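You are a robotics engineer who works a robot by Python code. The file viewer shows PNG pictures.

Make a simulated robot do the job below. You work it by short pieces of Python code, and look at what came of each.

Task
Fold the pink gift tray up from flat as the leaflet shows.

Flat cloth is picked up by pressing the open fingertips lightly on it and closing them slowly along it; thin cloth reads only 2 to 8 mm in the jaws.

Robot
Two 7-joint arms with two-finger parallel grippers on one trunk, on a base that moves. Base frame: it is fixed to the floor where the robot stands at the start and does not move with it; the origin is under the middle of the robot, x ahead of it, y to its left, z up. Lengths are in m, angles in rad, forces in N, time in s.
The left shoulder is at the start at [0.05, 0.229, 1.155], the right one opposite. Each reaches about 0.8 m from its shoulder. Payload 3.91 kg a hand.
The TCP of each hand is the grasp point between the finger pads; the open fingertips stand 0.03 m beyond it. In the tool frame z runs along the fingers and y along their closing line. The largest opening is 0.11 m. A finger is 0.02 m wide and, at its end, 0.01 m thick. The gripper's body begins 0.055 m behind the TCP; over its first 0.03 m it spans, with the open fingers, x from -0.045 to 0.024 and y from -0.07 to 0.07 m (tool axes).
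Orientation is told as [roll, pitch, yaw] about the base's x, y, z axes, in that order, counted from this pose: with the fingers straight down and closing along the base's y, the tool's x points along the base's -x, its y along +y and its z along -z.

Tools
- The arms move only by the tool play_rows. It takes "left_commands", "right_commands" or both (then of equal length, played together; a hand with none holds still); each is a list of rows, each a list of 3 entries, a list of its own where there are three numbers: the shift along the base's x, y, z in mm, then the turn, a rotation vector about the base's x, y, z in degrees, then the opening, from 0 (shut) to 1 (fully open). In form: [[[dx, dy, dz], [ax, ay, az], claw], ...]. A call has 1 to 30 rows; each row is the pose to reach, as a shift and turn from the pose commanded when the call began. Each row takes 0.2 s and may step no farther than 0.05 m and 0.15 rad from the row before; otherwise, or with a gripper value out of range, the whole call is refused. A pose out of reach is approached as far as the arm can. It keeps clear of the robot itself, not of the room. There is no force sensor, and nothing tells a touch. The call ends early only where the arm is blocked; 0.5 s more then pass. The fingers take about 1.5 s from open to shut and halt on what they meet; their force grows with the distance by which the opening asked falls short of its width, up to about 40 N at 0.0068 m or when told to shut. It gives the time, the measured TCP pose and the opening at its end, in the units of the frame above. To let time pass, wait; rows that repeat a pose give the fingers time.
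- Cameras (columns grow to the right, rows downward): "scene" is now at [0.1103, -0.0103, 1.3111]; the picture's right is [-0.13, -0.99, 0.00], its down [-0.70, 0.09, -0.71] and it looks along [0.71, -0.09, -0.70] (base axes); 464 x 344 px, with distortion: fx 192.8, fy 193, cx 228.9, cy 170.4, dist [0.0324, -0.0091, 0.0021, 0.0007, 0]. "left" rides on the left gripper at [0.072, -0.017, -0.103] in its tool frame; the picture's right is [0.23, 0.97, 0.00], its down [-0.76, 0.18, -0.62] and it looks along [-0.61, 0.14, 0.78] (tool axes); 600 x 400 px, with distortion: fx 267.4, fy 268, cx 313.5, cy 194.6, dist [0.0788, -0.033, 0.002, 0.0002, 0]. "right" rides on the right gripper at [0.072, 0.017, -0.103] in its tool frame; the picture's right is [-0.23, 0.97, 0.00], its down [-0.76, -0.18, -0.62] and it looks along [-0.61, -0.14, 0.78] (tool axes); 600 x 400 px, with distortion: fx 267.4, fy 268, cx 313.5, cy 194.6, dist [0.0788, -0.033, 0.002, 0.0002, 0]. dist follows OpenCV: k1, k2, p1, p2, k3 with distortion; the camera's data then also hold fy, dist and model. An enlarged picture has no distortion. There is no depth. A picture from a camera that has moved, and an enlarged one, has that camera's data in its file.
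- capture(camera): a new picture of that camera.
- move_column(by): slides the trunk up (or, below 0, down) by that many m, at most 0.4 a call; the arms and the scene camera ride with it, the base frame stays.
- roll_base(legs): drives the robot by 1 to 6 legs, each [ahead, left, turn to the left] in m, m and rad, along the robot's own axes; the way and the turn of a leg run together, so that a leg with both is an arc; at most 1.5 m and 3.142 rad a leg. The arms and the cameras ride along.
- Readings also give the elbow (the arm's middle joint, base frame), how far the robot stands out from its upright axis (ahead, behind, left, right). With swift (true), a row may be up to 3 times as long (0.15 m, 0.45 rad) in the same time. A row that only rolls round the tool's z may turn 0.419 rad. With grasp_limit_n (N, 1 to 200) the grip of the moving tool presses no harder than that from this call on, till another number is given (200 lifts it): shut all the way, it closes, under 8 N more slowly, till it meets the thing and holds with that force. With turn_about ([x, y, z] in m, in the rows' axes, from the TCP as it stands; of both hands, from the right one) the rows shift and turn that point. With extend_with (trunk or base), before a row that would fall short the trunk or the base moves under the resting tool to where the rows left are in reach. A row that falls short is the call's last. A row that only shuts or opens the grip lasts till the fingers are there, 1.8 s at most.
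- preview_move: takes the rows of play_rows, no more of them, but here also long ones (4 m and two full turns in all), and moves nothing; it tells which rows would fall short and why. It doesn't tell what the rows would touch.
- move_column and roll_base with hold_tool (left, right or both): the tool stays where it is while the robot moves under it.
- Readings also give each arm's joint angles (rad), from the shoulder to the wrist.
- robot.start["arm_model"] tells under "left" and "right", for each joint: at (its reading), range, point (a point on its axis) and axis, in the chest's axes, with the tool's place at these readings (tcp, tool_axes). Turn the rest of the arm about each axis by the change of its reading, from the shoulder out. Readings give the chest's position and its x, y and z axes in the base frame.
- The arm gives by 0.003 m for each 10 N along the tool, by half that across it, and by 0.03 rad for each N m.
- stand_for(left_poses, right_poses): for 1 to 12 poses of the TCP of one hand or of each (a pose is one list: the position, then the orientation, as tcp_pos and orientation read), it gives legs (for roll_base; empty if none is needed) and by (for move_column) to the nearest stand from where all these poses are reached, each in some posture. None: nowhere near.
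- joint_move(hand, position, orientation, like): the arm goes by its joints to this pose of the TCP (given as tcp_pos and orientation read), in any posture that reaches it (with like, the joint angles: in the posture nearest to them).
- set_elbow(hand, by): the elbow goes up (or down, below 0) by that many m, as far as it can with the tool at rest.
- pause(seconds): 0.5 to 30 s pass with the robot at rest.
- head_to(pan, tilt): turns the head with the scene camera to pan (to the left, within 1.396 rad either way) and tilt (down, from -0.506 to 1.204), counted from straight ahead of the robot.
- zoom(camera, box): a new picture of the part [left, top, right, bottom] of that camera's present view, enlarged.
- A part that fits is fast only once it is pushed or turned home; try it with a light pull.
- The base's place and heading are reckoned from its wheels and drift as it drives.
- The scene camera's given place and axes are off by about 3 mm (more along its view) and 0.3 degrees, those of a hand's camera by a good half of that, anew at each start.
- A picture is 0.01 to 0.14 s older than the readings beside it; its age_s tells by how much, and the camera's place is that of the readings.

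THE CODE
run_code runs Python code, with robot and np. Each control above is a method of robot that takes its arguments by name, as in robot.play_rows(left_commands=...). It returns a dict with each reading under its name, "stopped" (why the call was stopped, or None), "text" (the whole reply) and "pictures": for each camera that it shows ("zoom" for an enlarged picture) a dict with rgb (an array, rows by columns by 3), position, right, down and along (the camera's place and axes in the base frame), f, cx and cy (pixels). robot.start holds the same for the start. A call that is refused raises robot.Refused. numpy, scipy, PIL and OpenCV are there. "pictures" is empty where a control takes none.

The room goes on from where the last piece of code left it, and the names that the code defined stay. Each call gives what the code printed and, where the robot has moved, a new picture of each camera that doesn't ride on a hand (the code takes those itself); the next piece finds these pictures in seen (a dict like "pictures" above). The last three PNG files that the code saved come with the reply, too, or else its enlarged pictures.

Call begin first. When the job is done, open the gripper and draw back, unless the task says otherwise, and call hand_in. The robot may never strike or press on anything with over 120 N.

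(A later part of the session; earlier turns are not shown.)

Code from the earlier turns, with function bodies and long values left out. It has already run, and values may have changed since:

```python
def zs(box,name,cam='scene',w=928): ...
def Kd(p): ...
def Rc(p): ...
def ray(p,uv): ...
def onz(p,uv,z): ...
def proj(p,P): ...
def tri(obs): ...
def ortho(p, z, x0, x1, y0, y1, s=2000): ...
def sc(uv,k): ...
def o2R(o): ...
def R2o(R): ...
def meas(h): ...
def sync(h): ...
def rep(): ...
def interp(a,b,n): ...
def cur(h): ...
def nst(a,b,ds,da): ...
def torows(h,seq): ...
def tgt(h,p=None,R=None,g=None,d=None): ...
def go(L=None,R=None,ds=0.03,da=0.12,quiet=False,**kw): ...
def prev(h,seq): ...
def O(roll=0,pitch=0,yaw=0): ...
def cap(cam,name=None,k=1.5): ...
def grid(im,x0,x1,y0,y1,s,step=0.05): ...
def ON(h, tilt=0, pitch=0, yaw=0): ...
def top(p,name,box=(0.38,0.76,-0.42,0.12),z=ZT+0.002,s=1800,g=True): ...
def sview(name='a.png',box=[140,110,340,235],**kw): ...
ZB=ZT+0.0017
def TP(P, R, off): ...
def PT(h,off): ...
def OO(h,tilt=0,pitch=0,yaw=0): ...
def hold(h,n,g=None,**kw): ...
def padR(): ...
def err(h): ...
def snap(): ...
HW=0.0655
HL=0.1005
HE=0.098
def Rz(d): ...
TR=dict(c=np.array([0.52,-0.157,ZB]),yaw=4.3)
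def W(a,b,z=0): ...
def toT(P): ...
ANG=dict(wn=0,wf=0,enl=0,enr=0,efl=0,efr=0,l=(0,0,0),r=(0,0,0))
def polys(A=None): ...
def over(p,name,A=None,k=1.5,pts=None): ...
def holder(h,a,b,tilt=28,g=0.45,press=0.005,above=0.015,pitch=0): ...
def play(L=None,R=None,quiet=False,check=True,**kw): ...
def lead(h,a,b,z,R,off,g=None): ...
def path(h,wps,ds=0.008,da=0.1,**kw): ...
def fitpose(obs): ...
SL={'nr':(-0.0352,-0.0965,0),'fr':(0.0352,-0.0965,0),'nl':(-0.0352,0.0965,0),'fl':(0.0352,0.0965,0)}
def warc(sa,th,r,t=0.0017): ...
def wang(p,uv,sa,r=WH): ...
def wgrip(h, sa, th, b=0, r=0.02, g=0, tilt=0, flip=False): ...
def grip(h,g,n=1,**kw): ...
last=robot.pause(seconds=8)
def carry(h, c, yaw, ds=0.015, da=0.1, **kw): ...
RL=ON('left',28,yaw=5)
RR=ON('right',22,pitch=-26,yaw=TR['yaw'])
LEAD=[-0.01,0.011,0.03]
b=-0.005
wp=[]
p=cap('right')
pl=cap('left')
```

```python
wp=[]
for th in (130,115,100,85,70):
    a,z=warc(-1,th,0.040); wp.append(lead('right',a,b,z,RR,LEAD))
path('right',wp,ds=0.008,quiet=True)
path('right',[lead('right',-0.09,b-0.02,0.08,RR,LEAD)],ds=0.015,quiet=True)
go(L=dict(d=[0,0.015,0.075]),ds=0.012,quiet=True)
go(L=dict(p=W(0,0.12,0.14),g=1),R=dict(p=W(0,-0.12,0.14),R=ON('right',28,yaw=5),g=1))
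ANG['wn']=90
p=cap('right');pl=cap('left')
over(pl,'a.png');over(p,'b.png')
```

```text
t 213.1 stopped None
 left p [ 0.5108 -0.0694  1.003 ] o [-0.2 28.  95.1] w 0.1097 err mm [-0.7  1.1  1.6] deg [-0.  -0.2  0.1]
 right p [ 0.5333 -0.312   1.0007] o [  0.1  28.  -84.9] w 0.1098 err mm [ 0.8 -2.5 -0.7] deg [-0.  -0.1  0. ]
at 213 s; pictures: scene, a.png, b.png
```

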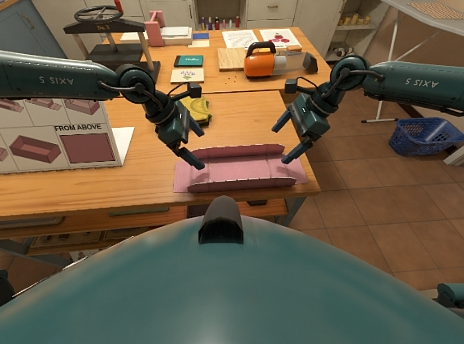

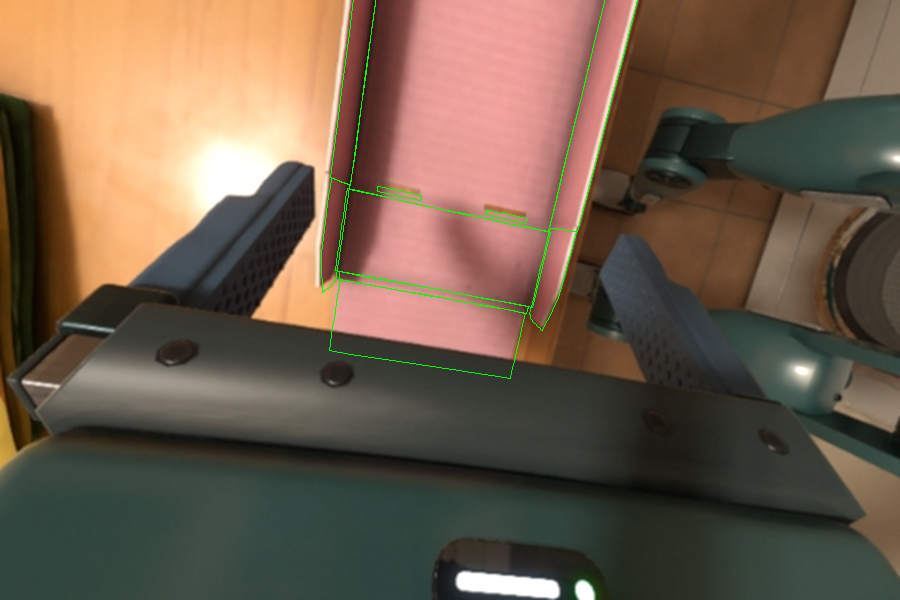

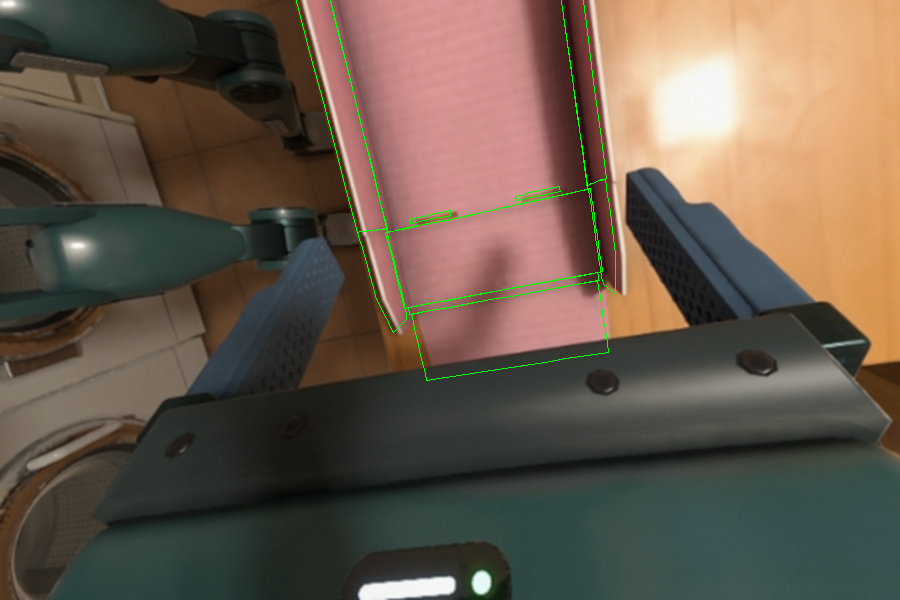

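```python
fitpose([(p,sc((436,218),1.5),SL['nr']),(p,sc((541,198),1.5),SL['fr']),(pl,sc((400,189),1.5),SL['fl']),(pl,sc((506,211),1.5),SL['nl'])])
def egrip(h,sa,sb,e,r=0.04,z=0.015,g=0,flip=False):
    # vertical pinch on ear (sa: -1 near, +1 far; sb: +1 left, -1 right) folded by e degrees
    er=np.radians(e); v=np.array([-sa*np.sin(er),sb*np.cos(er),0]); n=np.array([-sa*np.cos(er),-sb*np.sin(er),0])
    q=np.array([sa*HW,sb*HE,z])+v*r-n*0.00085
    R=(OO if flip else ON)(h,0,yaw=TR['yaw']+sa*sb*e)
    return (TP(W(*q),R,[0,0,0.03]),R,g)
holder('left',0.0,0.06,tilt=25,g=0.65,press=0.005)
path('right',[egrip('right',1,-1,0,z=0.075,g=0.3)],ds=0.025,quiet=True)
path('right',[egrip('right',1,-1,0,g=0.3)],ds=0.012)
over(cap('right'),'a.png')
prev('right',[egrip('right',1,-1,e) for e in range(0,141,10)]);
```

```text
[ 1.   1.7 -0.7 -0.7 -0.5 -0.5  0.2 -0.6] {'c': array([ 0.52385507, -0.19251788,  0.8614    ]), 'yaw': np.float64(5.48292961506123)}
t 216.2 stopped None
 left p [ 0.5161 -0.1288  0.8933] o [-0.1 25.4 95.2] w 0.0714 err mm [-1.7  0.4  5.5] deg [-0.4 -0.1 -0.2]
 right p [ 0.5337 -0.3102  1.001 ] o [  0.1  28.  -84.9] w 0.1098 err mm [ 1.2 -0.7 -0.4] deg [-0.  -0.1  0. ]
t 219.1 stopped None
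 left p [ 0.5162 -0.1287  0.8932] o [-0.1 25.4 95.2] w 0.0714 err mm [-1.6  0.5  5.4] deg [-0.4 -0.1 -0.2]
 right p [ 0.604  -0.3239  0.9066] o [  0.2   0.1 -84.6] w 0.0332 err mm [ 0.9 -0.4  0.2] deg [ 0.1 -0.2 -0.1]
every row is in reach
at 219 s; pictures: scene, a.png
```

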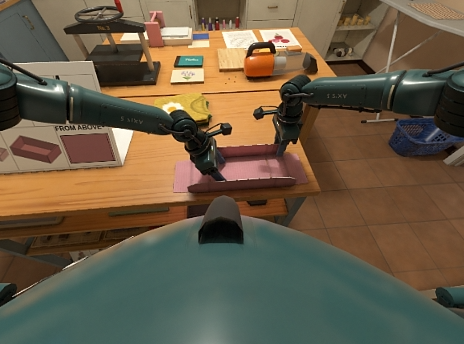

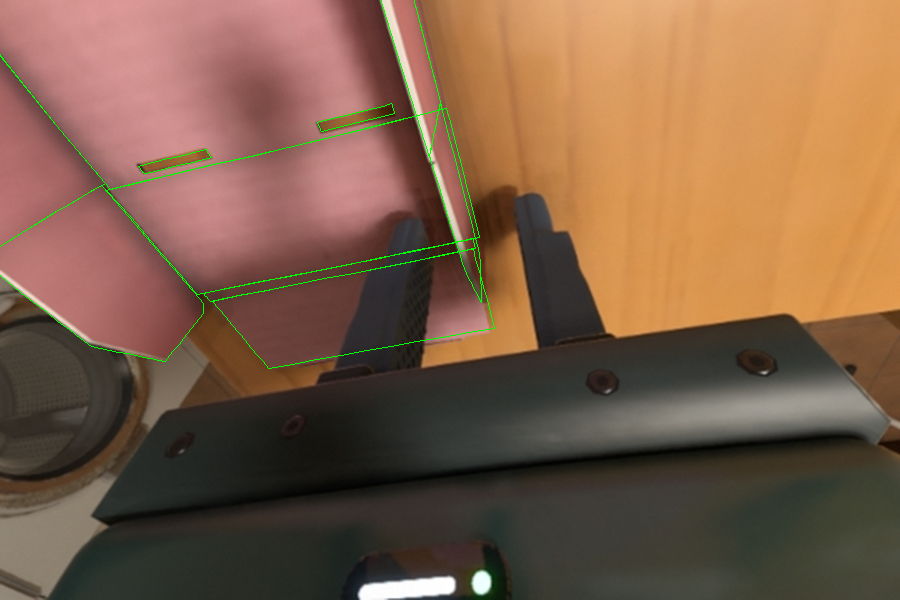

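```python
def efold(h,sa,sb,emax=140,flip=False,show=True):
    grip(h,0.055,quiet=True)
    path(h,[egrip(h,sa,sb,e,g=0.055,flip=flip) for e in list(range(7,int(emax),7))+[emax]],da=0.14)
    key='e'+'nf'[sa>0]+'rl'[sb>0]
    over(cap(h),'a.png',{key:emax})
    path(h,[egrip(h,sa,sb,e,g=0.055,flip=flip) for e in np.linspace(emax-7,86,8)],da=0.14,quiet=True)
    grip(h,0.25,quiet=True)
    path(h,[egrip(h,sa,sb,86,z=0.07,g=0.25,flip=flip)],ds=0.015)
    ANG[key]=86
    p=cap(h);over(p,'b.png'); return p
p=efold('right',1,-1)
```

```text
t 224.2 stopped None
 left p [ 0.5162 -0.1288  0.8932] o [-0.1 25.4 95.2] w 0.0714 err mm [-1.6  0.4  5.4] deg [-0.4 -0.1 -0.2]
 right p [ 0.5687 -0.2558  0.9068] o [0.000e+00 1.000e-01 1.354e+02] w 0.0066 err mm [-0.6  0.6  0.4] deg [-0.1 -0.1 -0. ]
t 228.3 stopped None
 left p [ 0.5163 -0.1288  0.8932] o [-0.1 25.4 95.2] w 0.0714 err mm [-1.5  0.4  5.4] deg [-0.4 -0.1 -0.2]
 right p [ 0.561  -0.2916  0.9626] o [-1.000e-01  1.000e-01 -1.705e+02] w 0.0274 err mm [ 1.9 -0.4  1.2] deg [ 0.1 -0.   0.1]
at 228 s; pictures: scene, a.png, b.png
```

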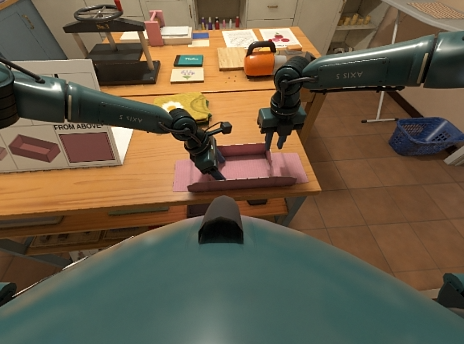

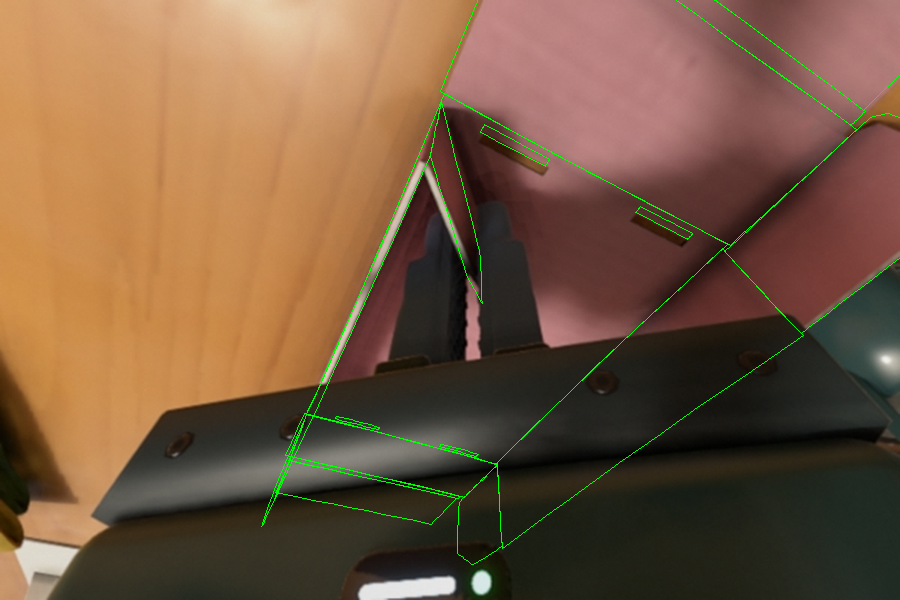

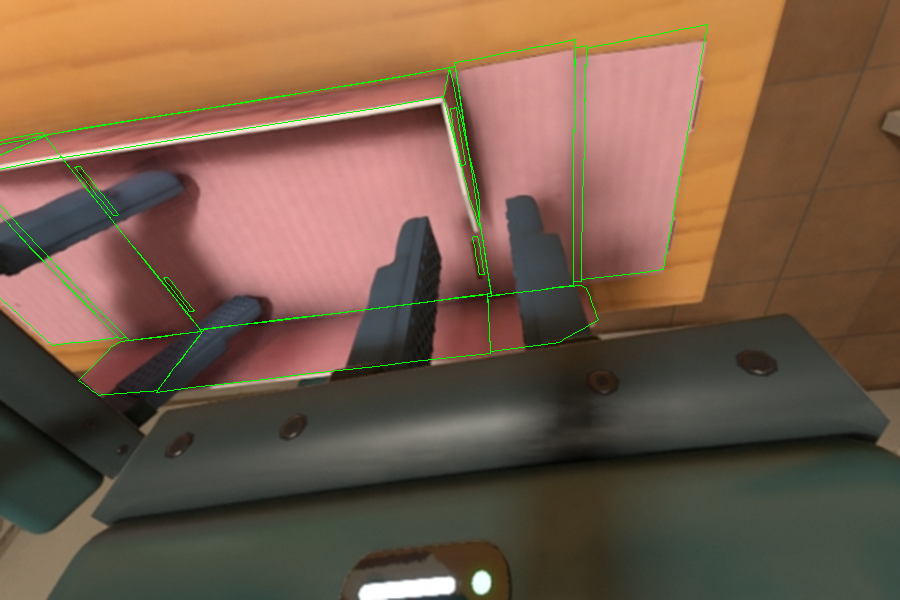

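```python
path('right',[egrip('right',-1,-1,0,z=0.075,g=0.3,flip=True)],ds=0.025,da=0.14,quiet=True)
print(last['right_joint angles'])
path('right',[egrip('right',-1,-1,0,g=0.3,flip=True)],ds=0.012)
over(cap('right'),'c.png')
prev('right',[egrip('right',-1,-1,e,flip=True) for e in range(0,141,10)]);
```

```text
[1.897, 0.705, -2.199, 1.944, -1.478, 1.098, 2.625]
t 232.5 stopped None
 left p [ 0.5163 -0.1288  0.8932] o [-0.1 25.4 95.2] w 0.0714 err mm [-1.5  0.4  5.4] deg [-0.4 -0.1 -0.2]
 right p [ 0.471  -0.3369  0.9078] o [-0.2 -0.2 95.4] w 0.0334 err mm [ 0.  -0.7  1.4] deg [ 0.2 -0.2 -0.1]
every row is in reach
at 232 s; pictures: scene, c.png
```

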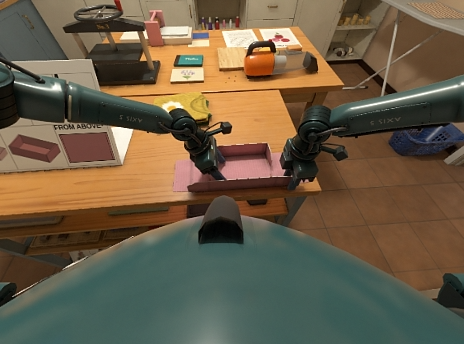

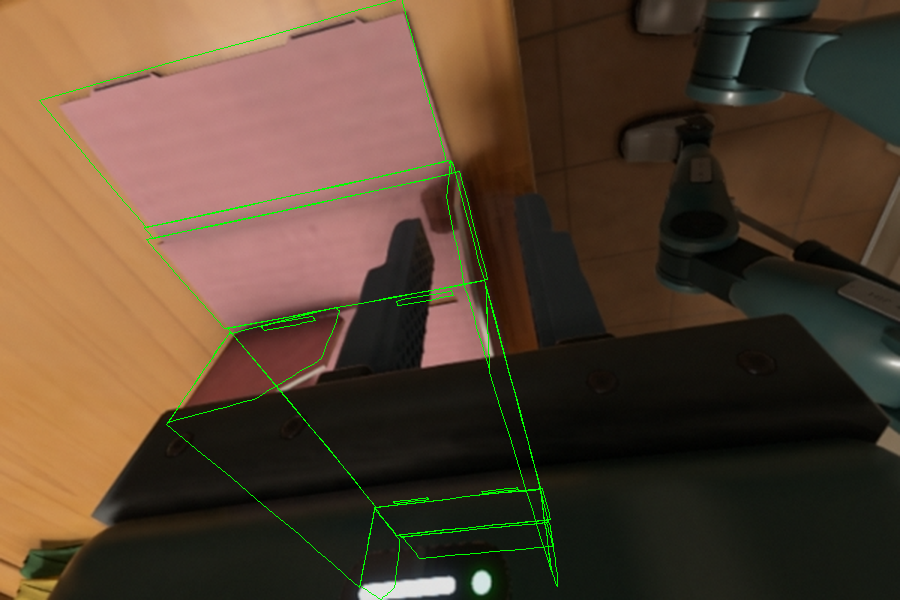

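```python
TR['c']=W(0,0.001)
p=efold('right',-1,-1,flip=True)
```

```text
t 237.7 stopped None
 left p [ 0.5163 -0.1288  0.8932] o [-0.1 25.4 95.2] w 0.0714 err mm [-1.5  0.4  5.4] deg [-0.4 -0.1 -0.2]
 right p [ 0.4926 -0.2642  0.9066] o [ 3.000e-01  1.000e-01 -1.243e+02] w 0.0069 err mm [ 1.3 -1.3  0.2] deg [-0.1 -0.3  0.2]
t 241.8 stopped None
 left p [ 0.5164 -0.1288  0.8932] o [-0.1 25.4 95.2] w 0.0714 err mm [-1.4  0.4  5.4] deg [-0.4 -0.1 -0.2]
 right p [ 0.5063 -0.2979  0.9609] o [ 1.000e-01  0.000e+00 -1.784e+02] w 0.0274 err mm [-1.6 -2.8 -0.5] deg [-0.1 -0.   0.1]
at 242 s; pictures: scene, a.png, b.png
```

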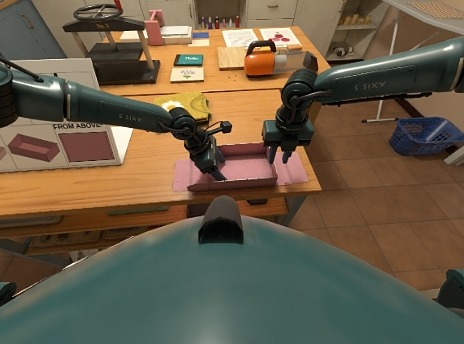

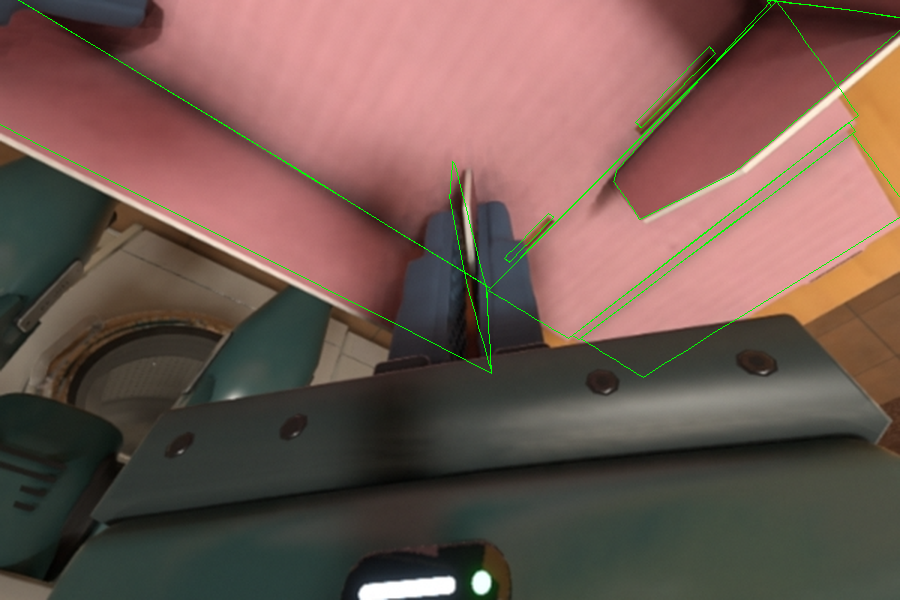

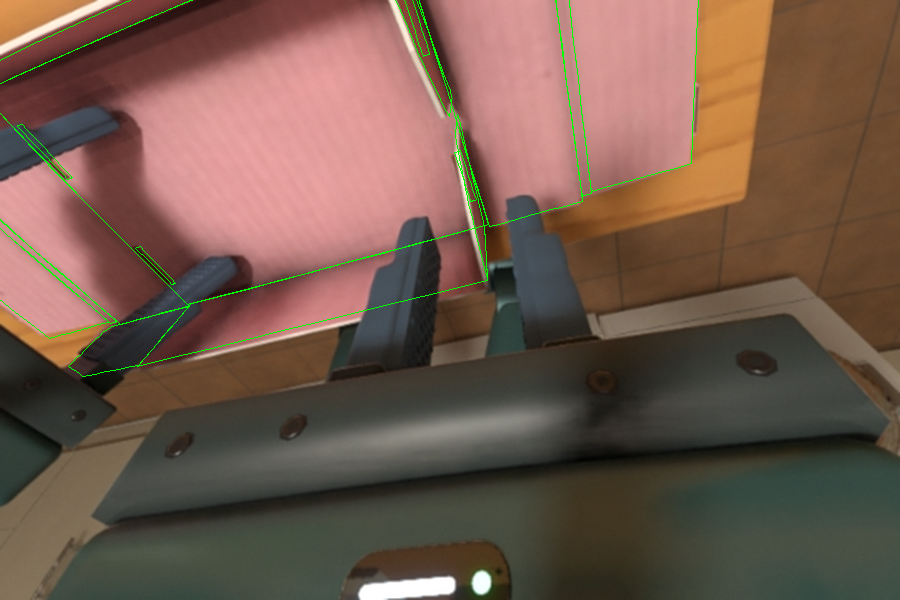

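```python
go(L=dict(d=[0,0.01,0.08]),ds=0.012,quiet=True)
path('left',[egrip('left',1,1,0,z=0.085,g=0.3)],ds=0.025,quiet=True)
Rh=ON('right',25,yaw=TR['yaw'])
go(R=dict(p=TP(W(0,-0.05,0.08),Rh,[-0.01,0,0.03]),R=Rh,g=0.65),quiet=True)
holder('right',0.0,-0.045,tilt=25,g=0.65,press=0.005)
path('left',[egrip('left',1,1,0,g=0.3)],ds=0.012)
over(cap('left'),'c.png')
prev('left',[egrip('left',1,1,e) for e in range(0,141,10)]);
```

```text
t 251.3 stopped None
 left p [ 0.5748 -0.0467  0.9764] o [-0.2  0.2 95.4] w 0.0329 err mm [-1.8  1.1  0. ] deg [-0.2 -0.2 -0.1]
 right p [ 0.5281 -0.2385  0.8933] o [  0.2  25.1 -84.5] w 0.0711 err mm [-0.3  1.4  5.5] deg [ 0.1 -0.1 -0.1]
t 253.5 stopped None
 left p [ 0.5776 -0.0462  0.9066] o [-0.2  0.2 95.4] w 0.0329 err mm [1.  1.6 0.2] deg [-0.2 -0.2 -0.1]
 right p [ 0.5281 -0.2385  0.8933] o [  0.2  25.1 -84.5] w 0.0711 err mm [-0.3  1.4  5.5] deg [ 0.1 -0.1 -0.1]
every row is in reach
at 254 s; pictures: scene, c.png
```

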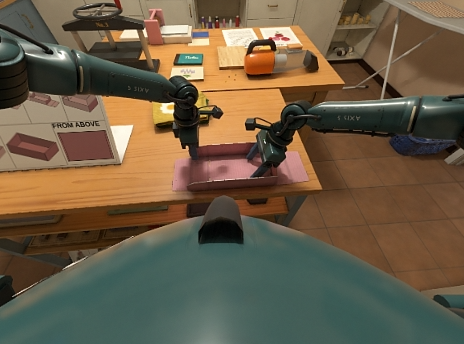

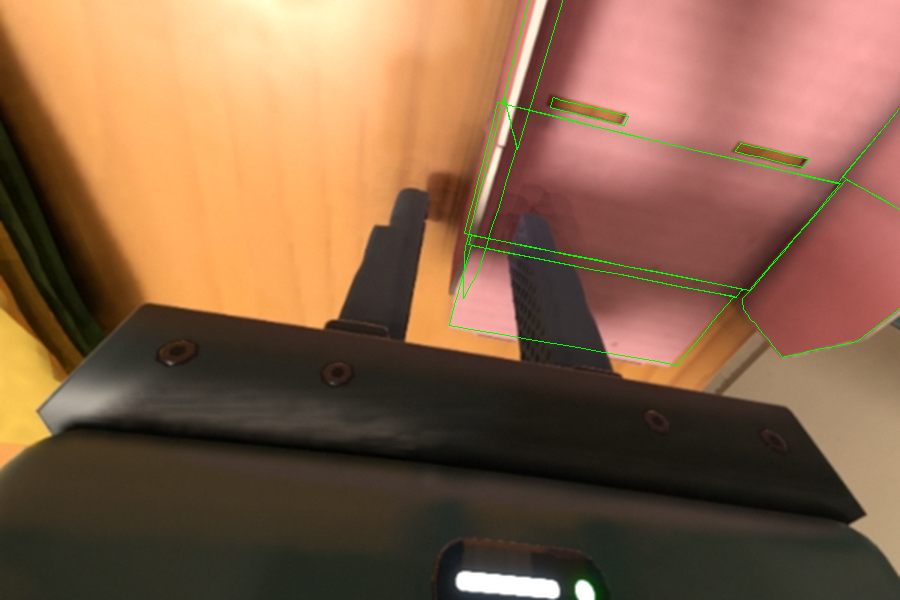

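```python
go(R=dict(d=[0,0,0.012]),quiet=True)
holder('right',0.0,-0.05,tilt=35,g=0.65,press=0.005,above=0.008)
p=efold('left',1,1,emax=139)
path('left',[egrip('left',-1,1,0,z=0.075,g=0.3,flip=True)],ds=0.025,da=0.14,quiet=True)
print(last['left_joint angles'])
path('left',[egrip('left',-1,1,0,g=0.3,flip=True)],ds=0.012)
over(cap('left'),'c.png')
```

```text
t 257.7 stopped None
 left p [ 0.5769 -0.0465  0.9071] o [-0.3  0.1 95.4] w 0.0329 err mm [0.3 1.3 0.7] deg [-0.1 -0.3 -0.1]
 right p [ 0.53   -0.2516  0.8917] o [  0.2  35.3 -84.6] w 0.0711 err mm [ 0.6 -1.3  5. ] deg [ 0.3 -0.2 -0.2]
t 262.9 stopped None
 left p [ 0.5547 -0.1172  0.9067] o [ 1.000e-01 -1.000e-01 -1.254e+02] w 0.0054 err mm [-1.   2.6  0.3] deg [-0.1 -0.   0.1]
 right p [ 0.5301 -0.2515  0.8916] o [  0.1  35.3 -84.6] w 0.0711 err mm [ 0.7 -1.2  4.9] deg [ 0.3 -0.1 -0.1]
t 267.0 stopped None
 left p [ 0.541  -0.0861  0.9617] o [ 1.000e-01  1.000e-01 -1.788e+02] w 0.0273 err mm [1.4 1.8 0.3] deg [-0.1 -0.1 -0.2]
 right p [ 0.5302 -0.2515  0.8916] o [  0.1  35.3 -84.6] w 0.0711 err mm [ 0.8 -1.2  4.9] deg [ 0.3 -0.1 -0.1]
[2.049, 0.374, -2.318, 1.969, -1.307, 0.911, 3.0]
t 271.2 stopped None
 left p [ 0.443  -0.0585  0.9058] o [  0.2  -0.2 -84.5] w 0.0324 err mm [-1.5  2.  -0.6] deg [-0.2 -0.2  0.1]
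 right p [ 0.5302 -0.2515  0.8916] o [  0.2  35.3 -84.6] w 0.0711 err mm [ 0.8 -1.2  4.9] deg [ 0.3 -0.2 -0.2]
at 271 s; pictures: scene, a.png, b.png, c.png
```

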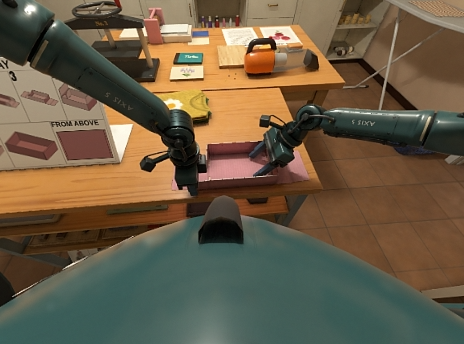

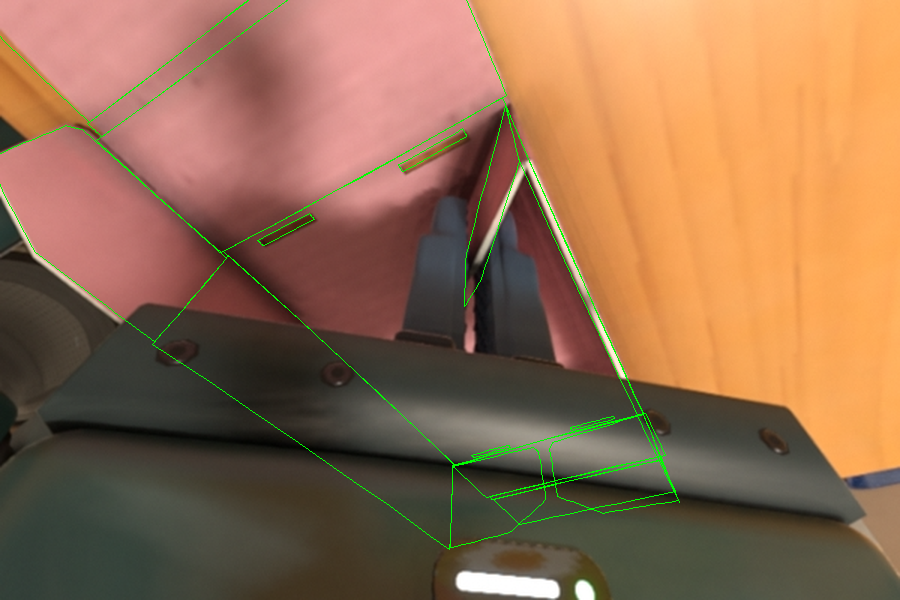

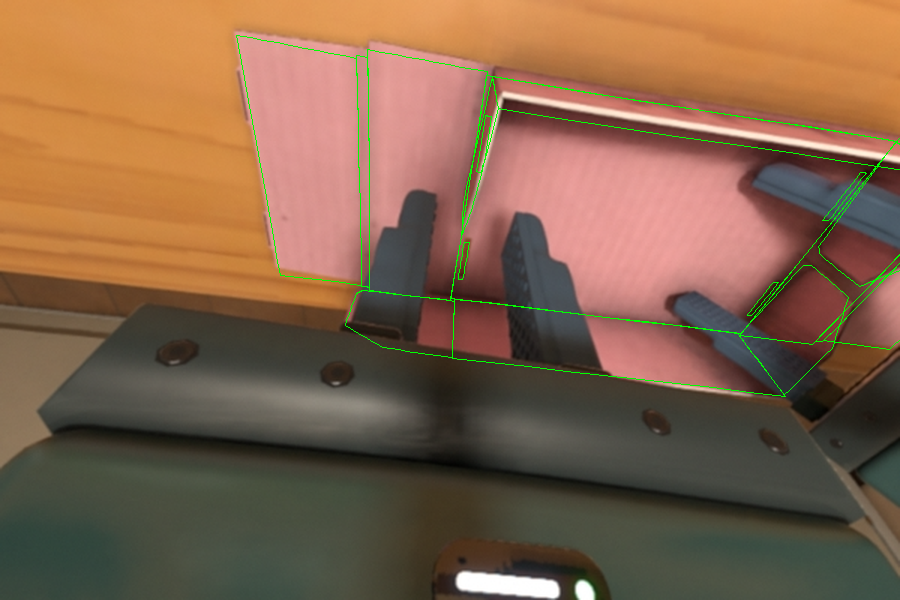

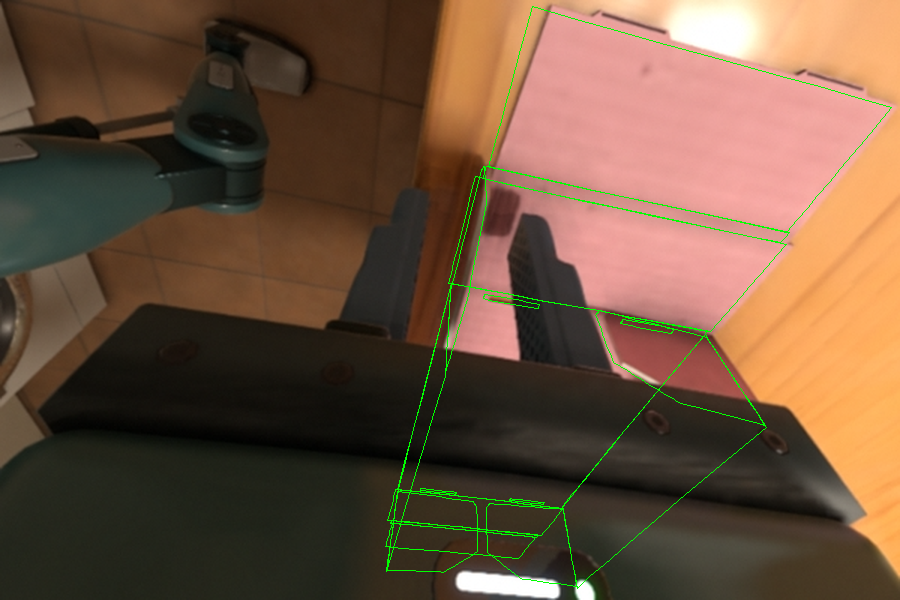

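```python
p=efold('left',-1,1,emax=140,flip=True)
go(R=dict(d=[0,-0.01,0.08]),ds=0.012,quiet=True)
go(L=dict(p=W(0,0.12,0.14),R=ON('left',28,yaw=5),g=1),R=dict(p=W(0,-0.12,0.14),R=ON('right',28,yaw=5),g=1))
p=cap('right');pl=cap('left')
over(pl,'a.png');over(p,'b.png'); zs([160,130,320,215],'c.png');
```

```text
t 276.5 stopped None
 left p [ 0.4788 -0.1261  0.9062] o [-2.000e-01  1.000e-01  1.357e+02] w 0.0068 err mm [ 0.5  1.6 -0.2] deg [ 0.  -0.2  0.2]
 right p [ 0.5303 -0.2514  0.8916] o [  0.1  35.3 -84.6] w 0.0711 err mm [ 0.9 -1.1  4.9] deg [ 0.3 -0.1 -0.1]
t 280.5 stopped None
 left p [ 0.4902 -0.093   0.9603] o [   0.2   -0.2 -170.7] w 0.0278 err mm [ 1.7 -0.2 -1.1] deg [-0.3  0.2 -0.2]
 right p [ 0.5303 -0.2514  0.8916] o [  0.3  35.2 -84.5] w 0.0711 err mm [ 0.9 -1.1  4.9] deg [ 0.2 -0.2 -0.2]
t 286.2 stopped None
 left p [ 0.5128 -0.0694  1.002 ] o [ 0.3 28.  95. ] w 0.1097 err mm [0.5 2.7 0.6] deg [-0.   0.3 -0.1]
 right p [ 0.5362 -0.3114  1.0015] o [  0.2  28.3 -85.1] w 0.1104 err mm [ 1.  -0.4  0.1] deg [ 0.3 -0.1 -0.2]
at 286 s; pictures: scene, a.png, b.png, c.png
```

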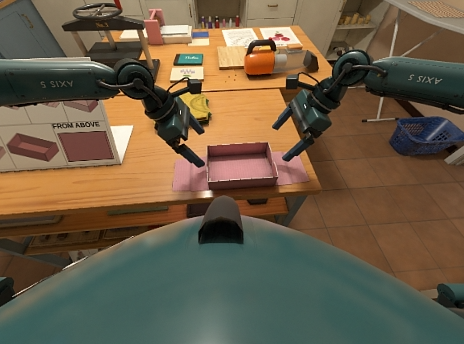

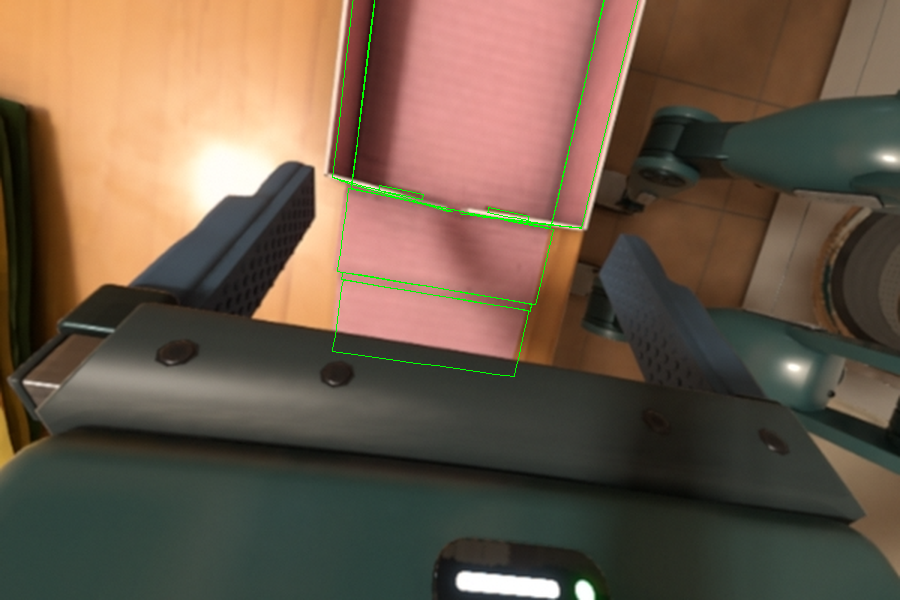

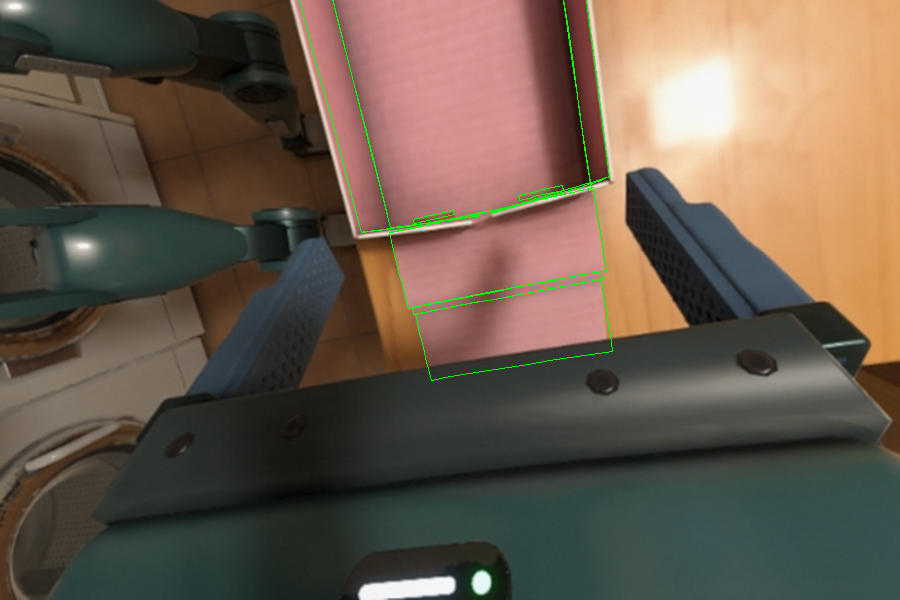

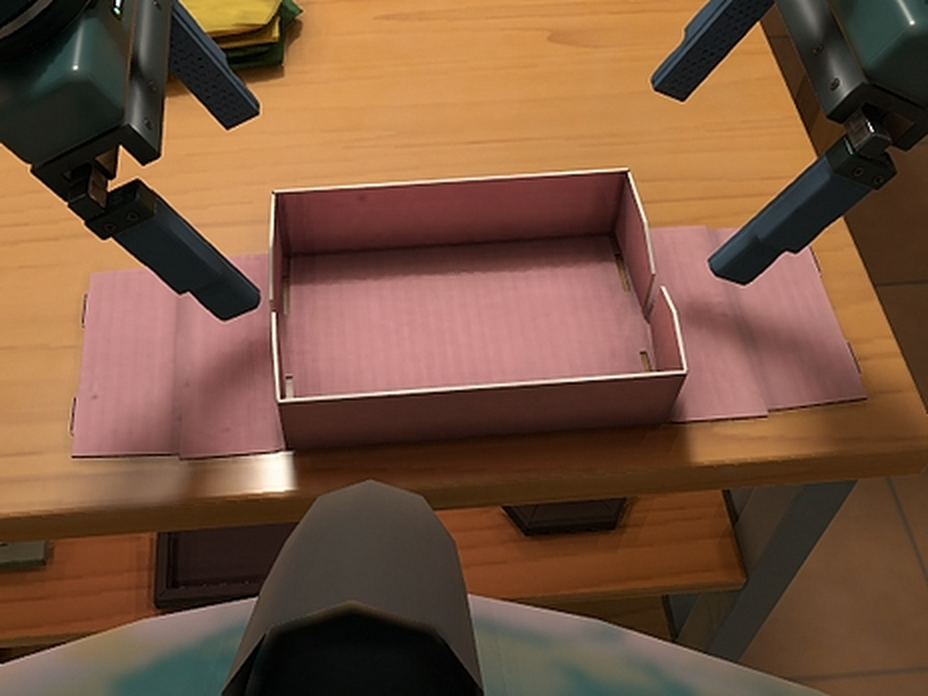

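```python
for k_ in('enl','enr','efl','efr'): ANG[k_]=84
go(R=dict(p=W(0,-0.25,0.16)),quiet=True)
path('left',[wgrip('left',-1,90,0,0.075,0.3)],ds=0.025,quiet=True)
path('left',[wgrip('left',-1,90,0,0.022,0.3)],ds=0.012,quiet=True)
for g in (0.12,0.0): grip('left',g,quiet=True)
rep()
carry('left',TR['c']+[0,0,0.006],TR['yaw'],ds=0.006,quiet=True)
carry('left',[0.545,-0.262,ZB+0.006],5.0,ds=0.01,quiet=True)
carry('left',[0.545,-0.262,ZB],5.0,ds=0.004)
grip('left',0.3,quiet=True)
go(L=dict(d=[0,0,0.05]),ds=0.015,quiet=True)
RL=ON('left',28,yaw=5)
go(L=dict(p=TP(W(0.0,0.03,0.08),RL,[-0.01,0,0.03]),R=RL,g=0.65),R=dict(p=W(0,-0.2,0.13)),quiet=True)
holder('left',0.0,0.02,g=0.65,press=0.005)
p=cap('right');over(p,'b.png');pl=cap('left');over(pl,'a.png')
```

```text
t 292.2 stopped None
 left p [ 0.457  -0.1975  0.9136] o [ 0.   0.  95.4] w 0.0011 err mm [-0.7  0.4  0.2] deg [ 0.   0.  -0.1]
 right p [ 0.55   -0.4393  1.019 ] o [  0.1  28.2 -85. ] w 0.1104 err mm [ 2.4  1.1 -2.4] deg [ 0.2 -0.1 -0. ]
t 296.3 stopped None
 left p [ 0.4785 -0.2663  0.9126] o [ 0.1  0.2 94.9] w 0.0008 err mm [-0.4  1.5 -0.8] deg [-0.2  0.  -0.1]
 right p [ 0.55   -0.4393  1.019 ] o [  0.1  28.2 -85. ] w 0.1104 err mm [ 2.4  1.1 -2.4] deg [ 0.2 -0.1 -0. ]
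t 302.3 stopped None
 left p [ 0.5429 -0.2369  0.8926] o [-0.1 28.4 94.7] w 0.0713 err mm [ 0.1 -0.1  5. ] deg [-0.4 -0.1 -0.2]
 right p [ 0.5621 -0.4613  0.992 ] o [  0.2  28.2 -85. ] w 0.1104 err mm [-0.3 -0.1  0.6] deg [ 0.2 -0.2 -0.1]
at 302 s; pictures: scene, b.png, a.png
```

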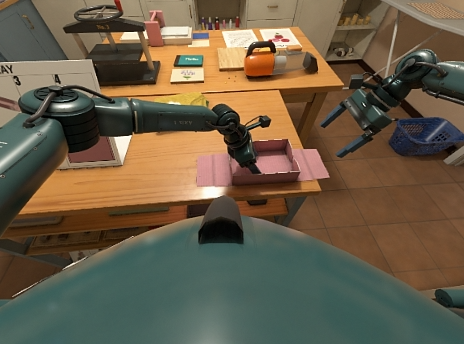

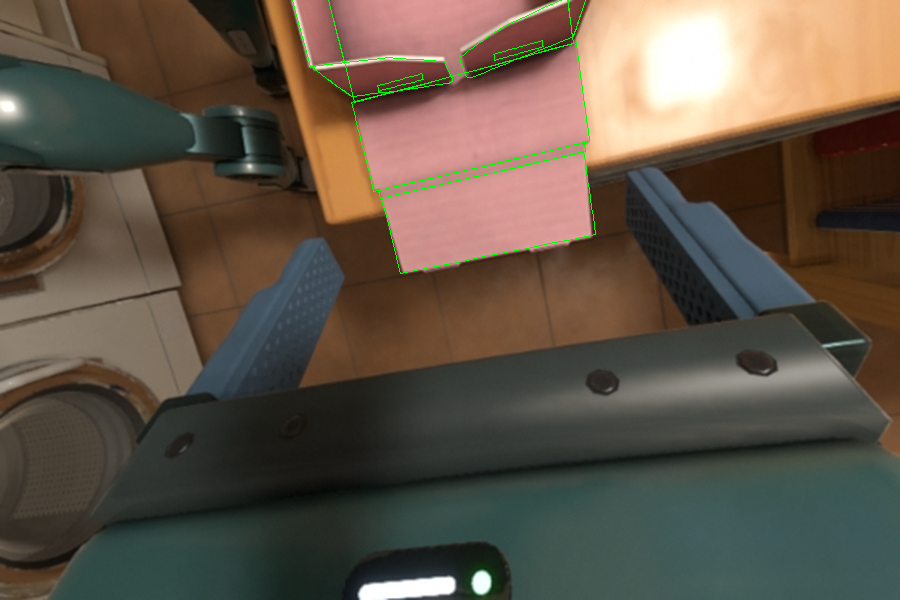

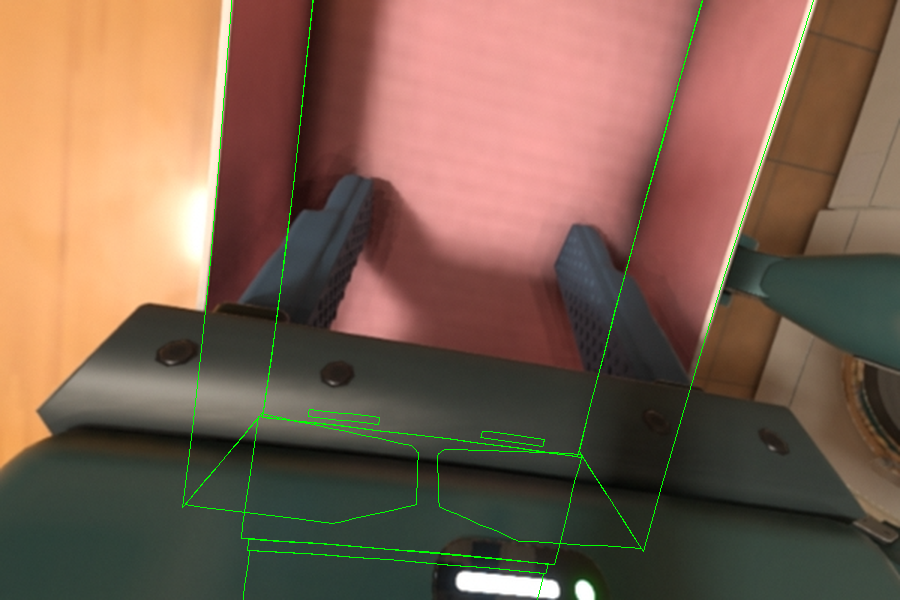

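```python
zs([250,120,410,200],'c.png',cam='right')
RE=ON('right',32,yaw=TR['yaw']); LE=[0.01,0,0.03]
def el(u,z,R=None): return lead('right',0,-u,z,RE if R is None else R,LE,0)
path('right',[el(0.24,0.04)],ds=0.025,quiet=True)
path('right',[el(0.24,-0.02)],ds=0.015,quiet=True)
def earc(th,r=0.088):
    t=np.radians(th); return el(HL+r*np.cos(t)+0.0017*np.sin(t),r*np.sin(t)-0.0017*np.cos(t))
path('right',[el(0.198,-0.02),el(0.193,-0.004),el(0.19,0.012)]+[earc(t) for t in (15,25,35,45)],ds=0.006)
ANG['r']=(42,6,6)
over(cap('right'),'a.png'); over(robot.zoom(camera='scene',box=[230,115,370,210])['pictures']['zoom'],'b.png',k=2)
```

```text
t 310.4 stopped None
 left p [ 0.5422 -0.2348  0.8924] o [-0.1 28.4 94.7] w 0.0713 err mm [-0.6  2.   4.8] deg [-0.4 -0.1 -0.2]
 right p [ 0.5617 -0.4509  0.943 ] o [  0.2  32.  -85. ] w 0.0001 err mm [ 0.3 -1.3  0.4] deg [-0.  -0.1 -0.1]
at 310 s; pictures: scene, c.png, a.png, b.png
```

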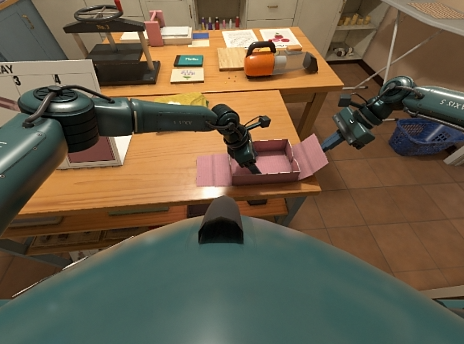

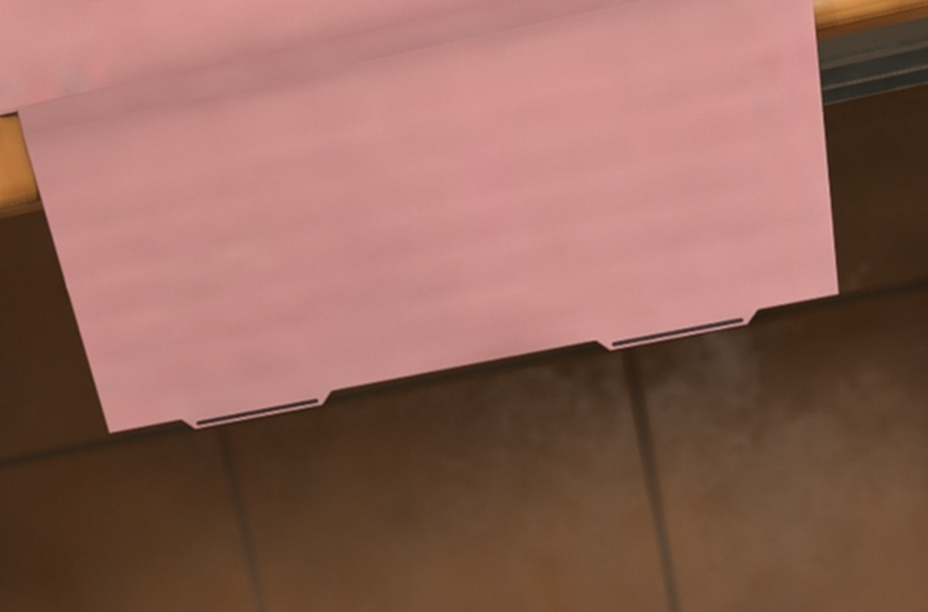

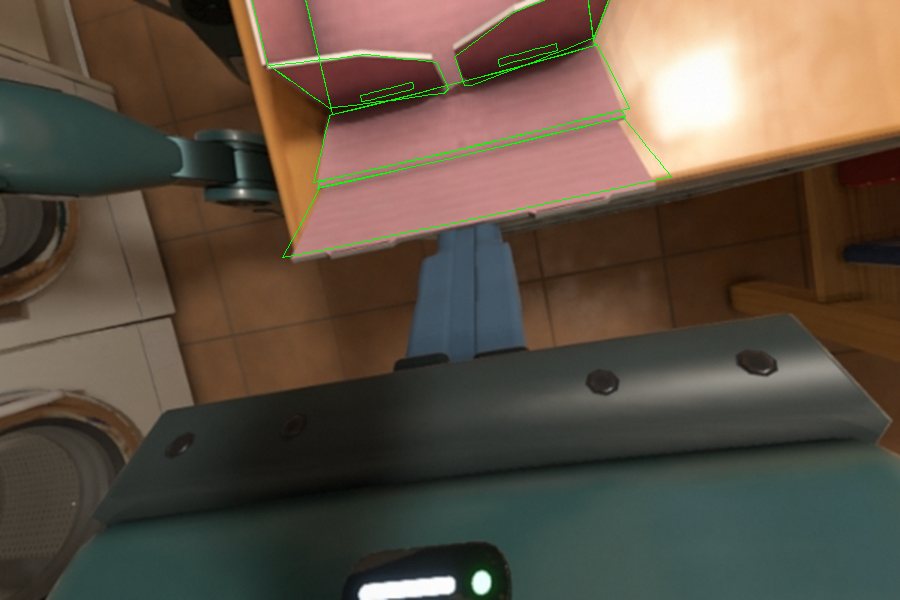

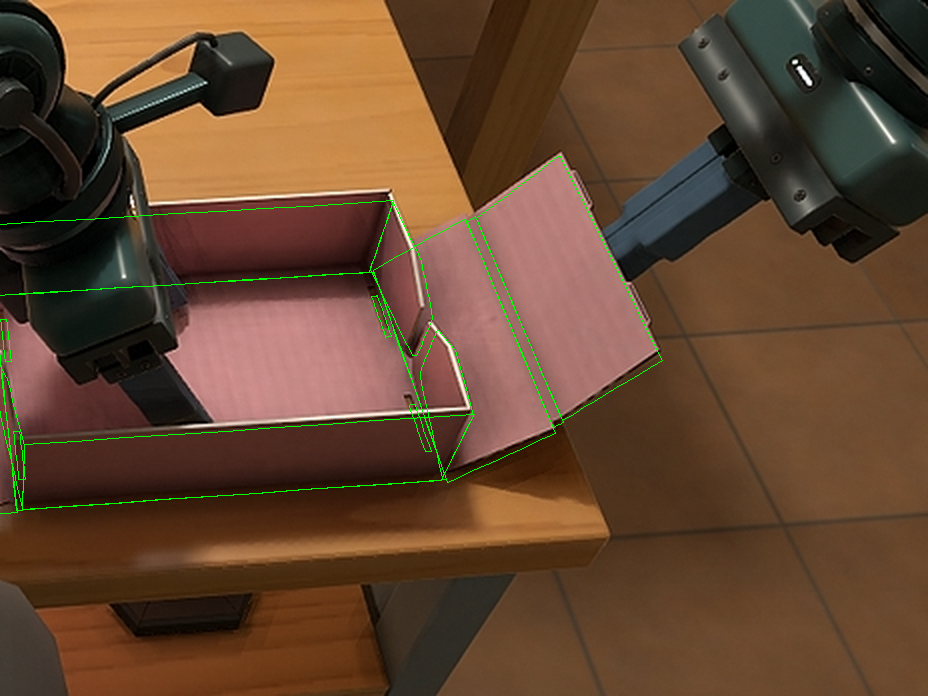

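```python
path('right',[earc(t) for t in (55,65,75,85,92,98)],ds=0.007)
ANG['r']=(88,12,12)
over(cap('right'),'a.png'); over(robot.zoom(camera='scene',box=[230,105,370,210])['pictures']['zoom'],'b.png',k=2)
over(cap('left'),'c.png')
```

```text
t 313.9 stopped None
 left p [ 0.5422 -0.2348  0.8924] o [-0.1 28.4 94.7] w 0.0713 err mm [-0.6  2.   4.8] deg [-0.4 -0.1 -0.2]
 right p [ 0.5555 -0.3769  0.9685] o [  0.2  32.  -85. ] w 0.0001 err mm [ 0.5 -1.  -0.4] deg [-0.  -0.2 -0.1]
at 314 s; pictures: scene, a.png, b.png, c.png
```

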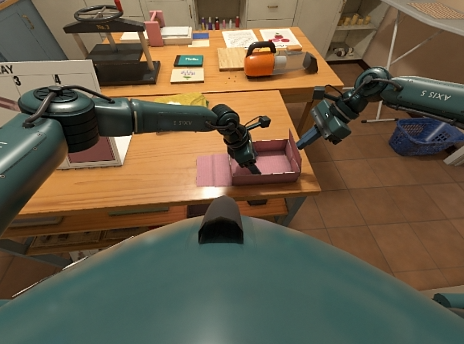

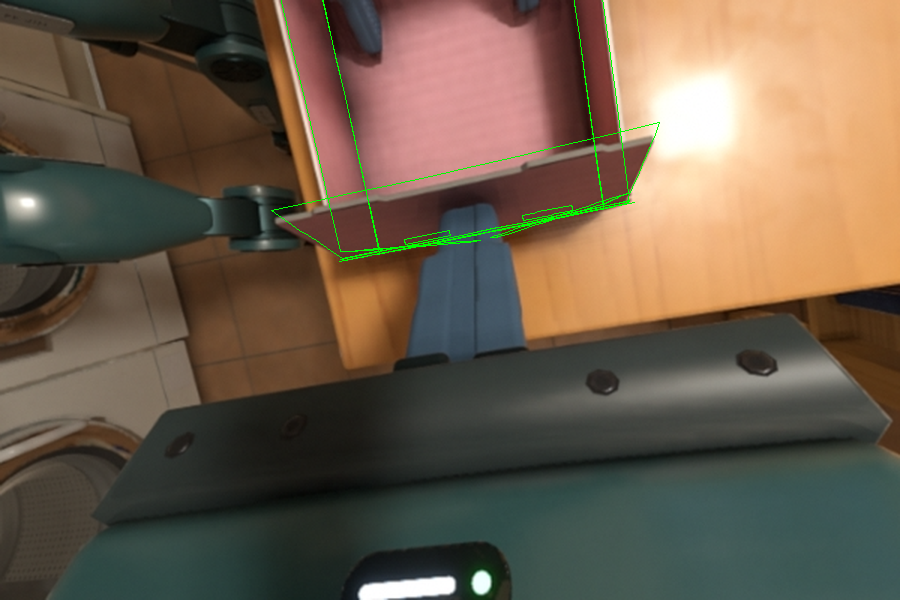

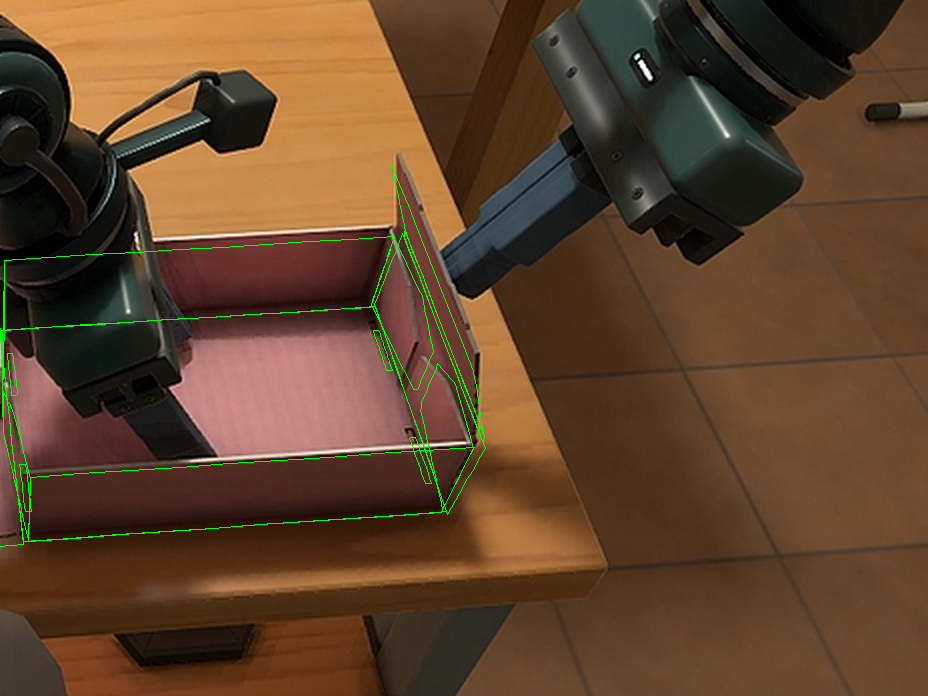

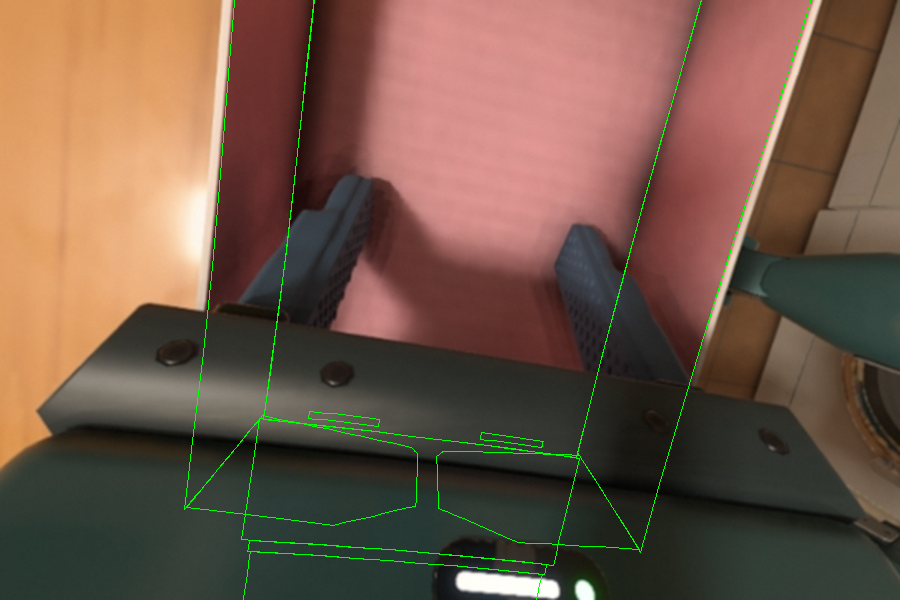

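```python
path('right',[earc(t) for t in (88,75,62,50,42)],ds=0.01,quiet=True)
path('right',[el(0.2,0.07),el(0.2,0.13)],ds=0.015,quiet=True)
ANG['r']=(55,0,0)
over(cap('right'),'a.png'); over(robot.zoom(camera='scene',box=[230,105,370,210])['pictures']['zoom'],'b.png',k=2)
go(L=dict(d=[0,0.01,0.08]),ds=0.012,quiet=True)
go(L=dict(p=[0.48,0.03,1.06]),quiet=True)
```

```text
at 323 s; pictures: scene, a.png, b.png
```

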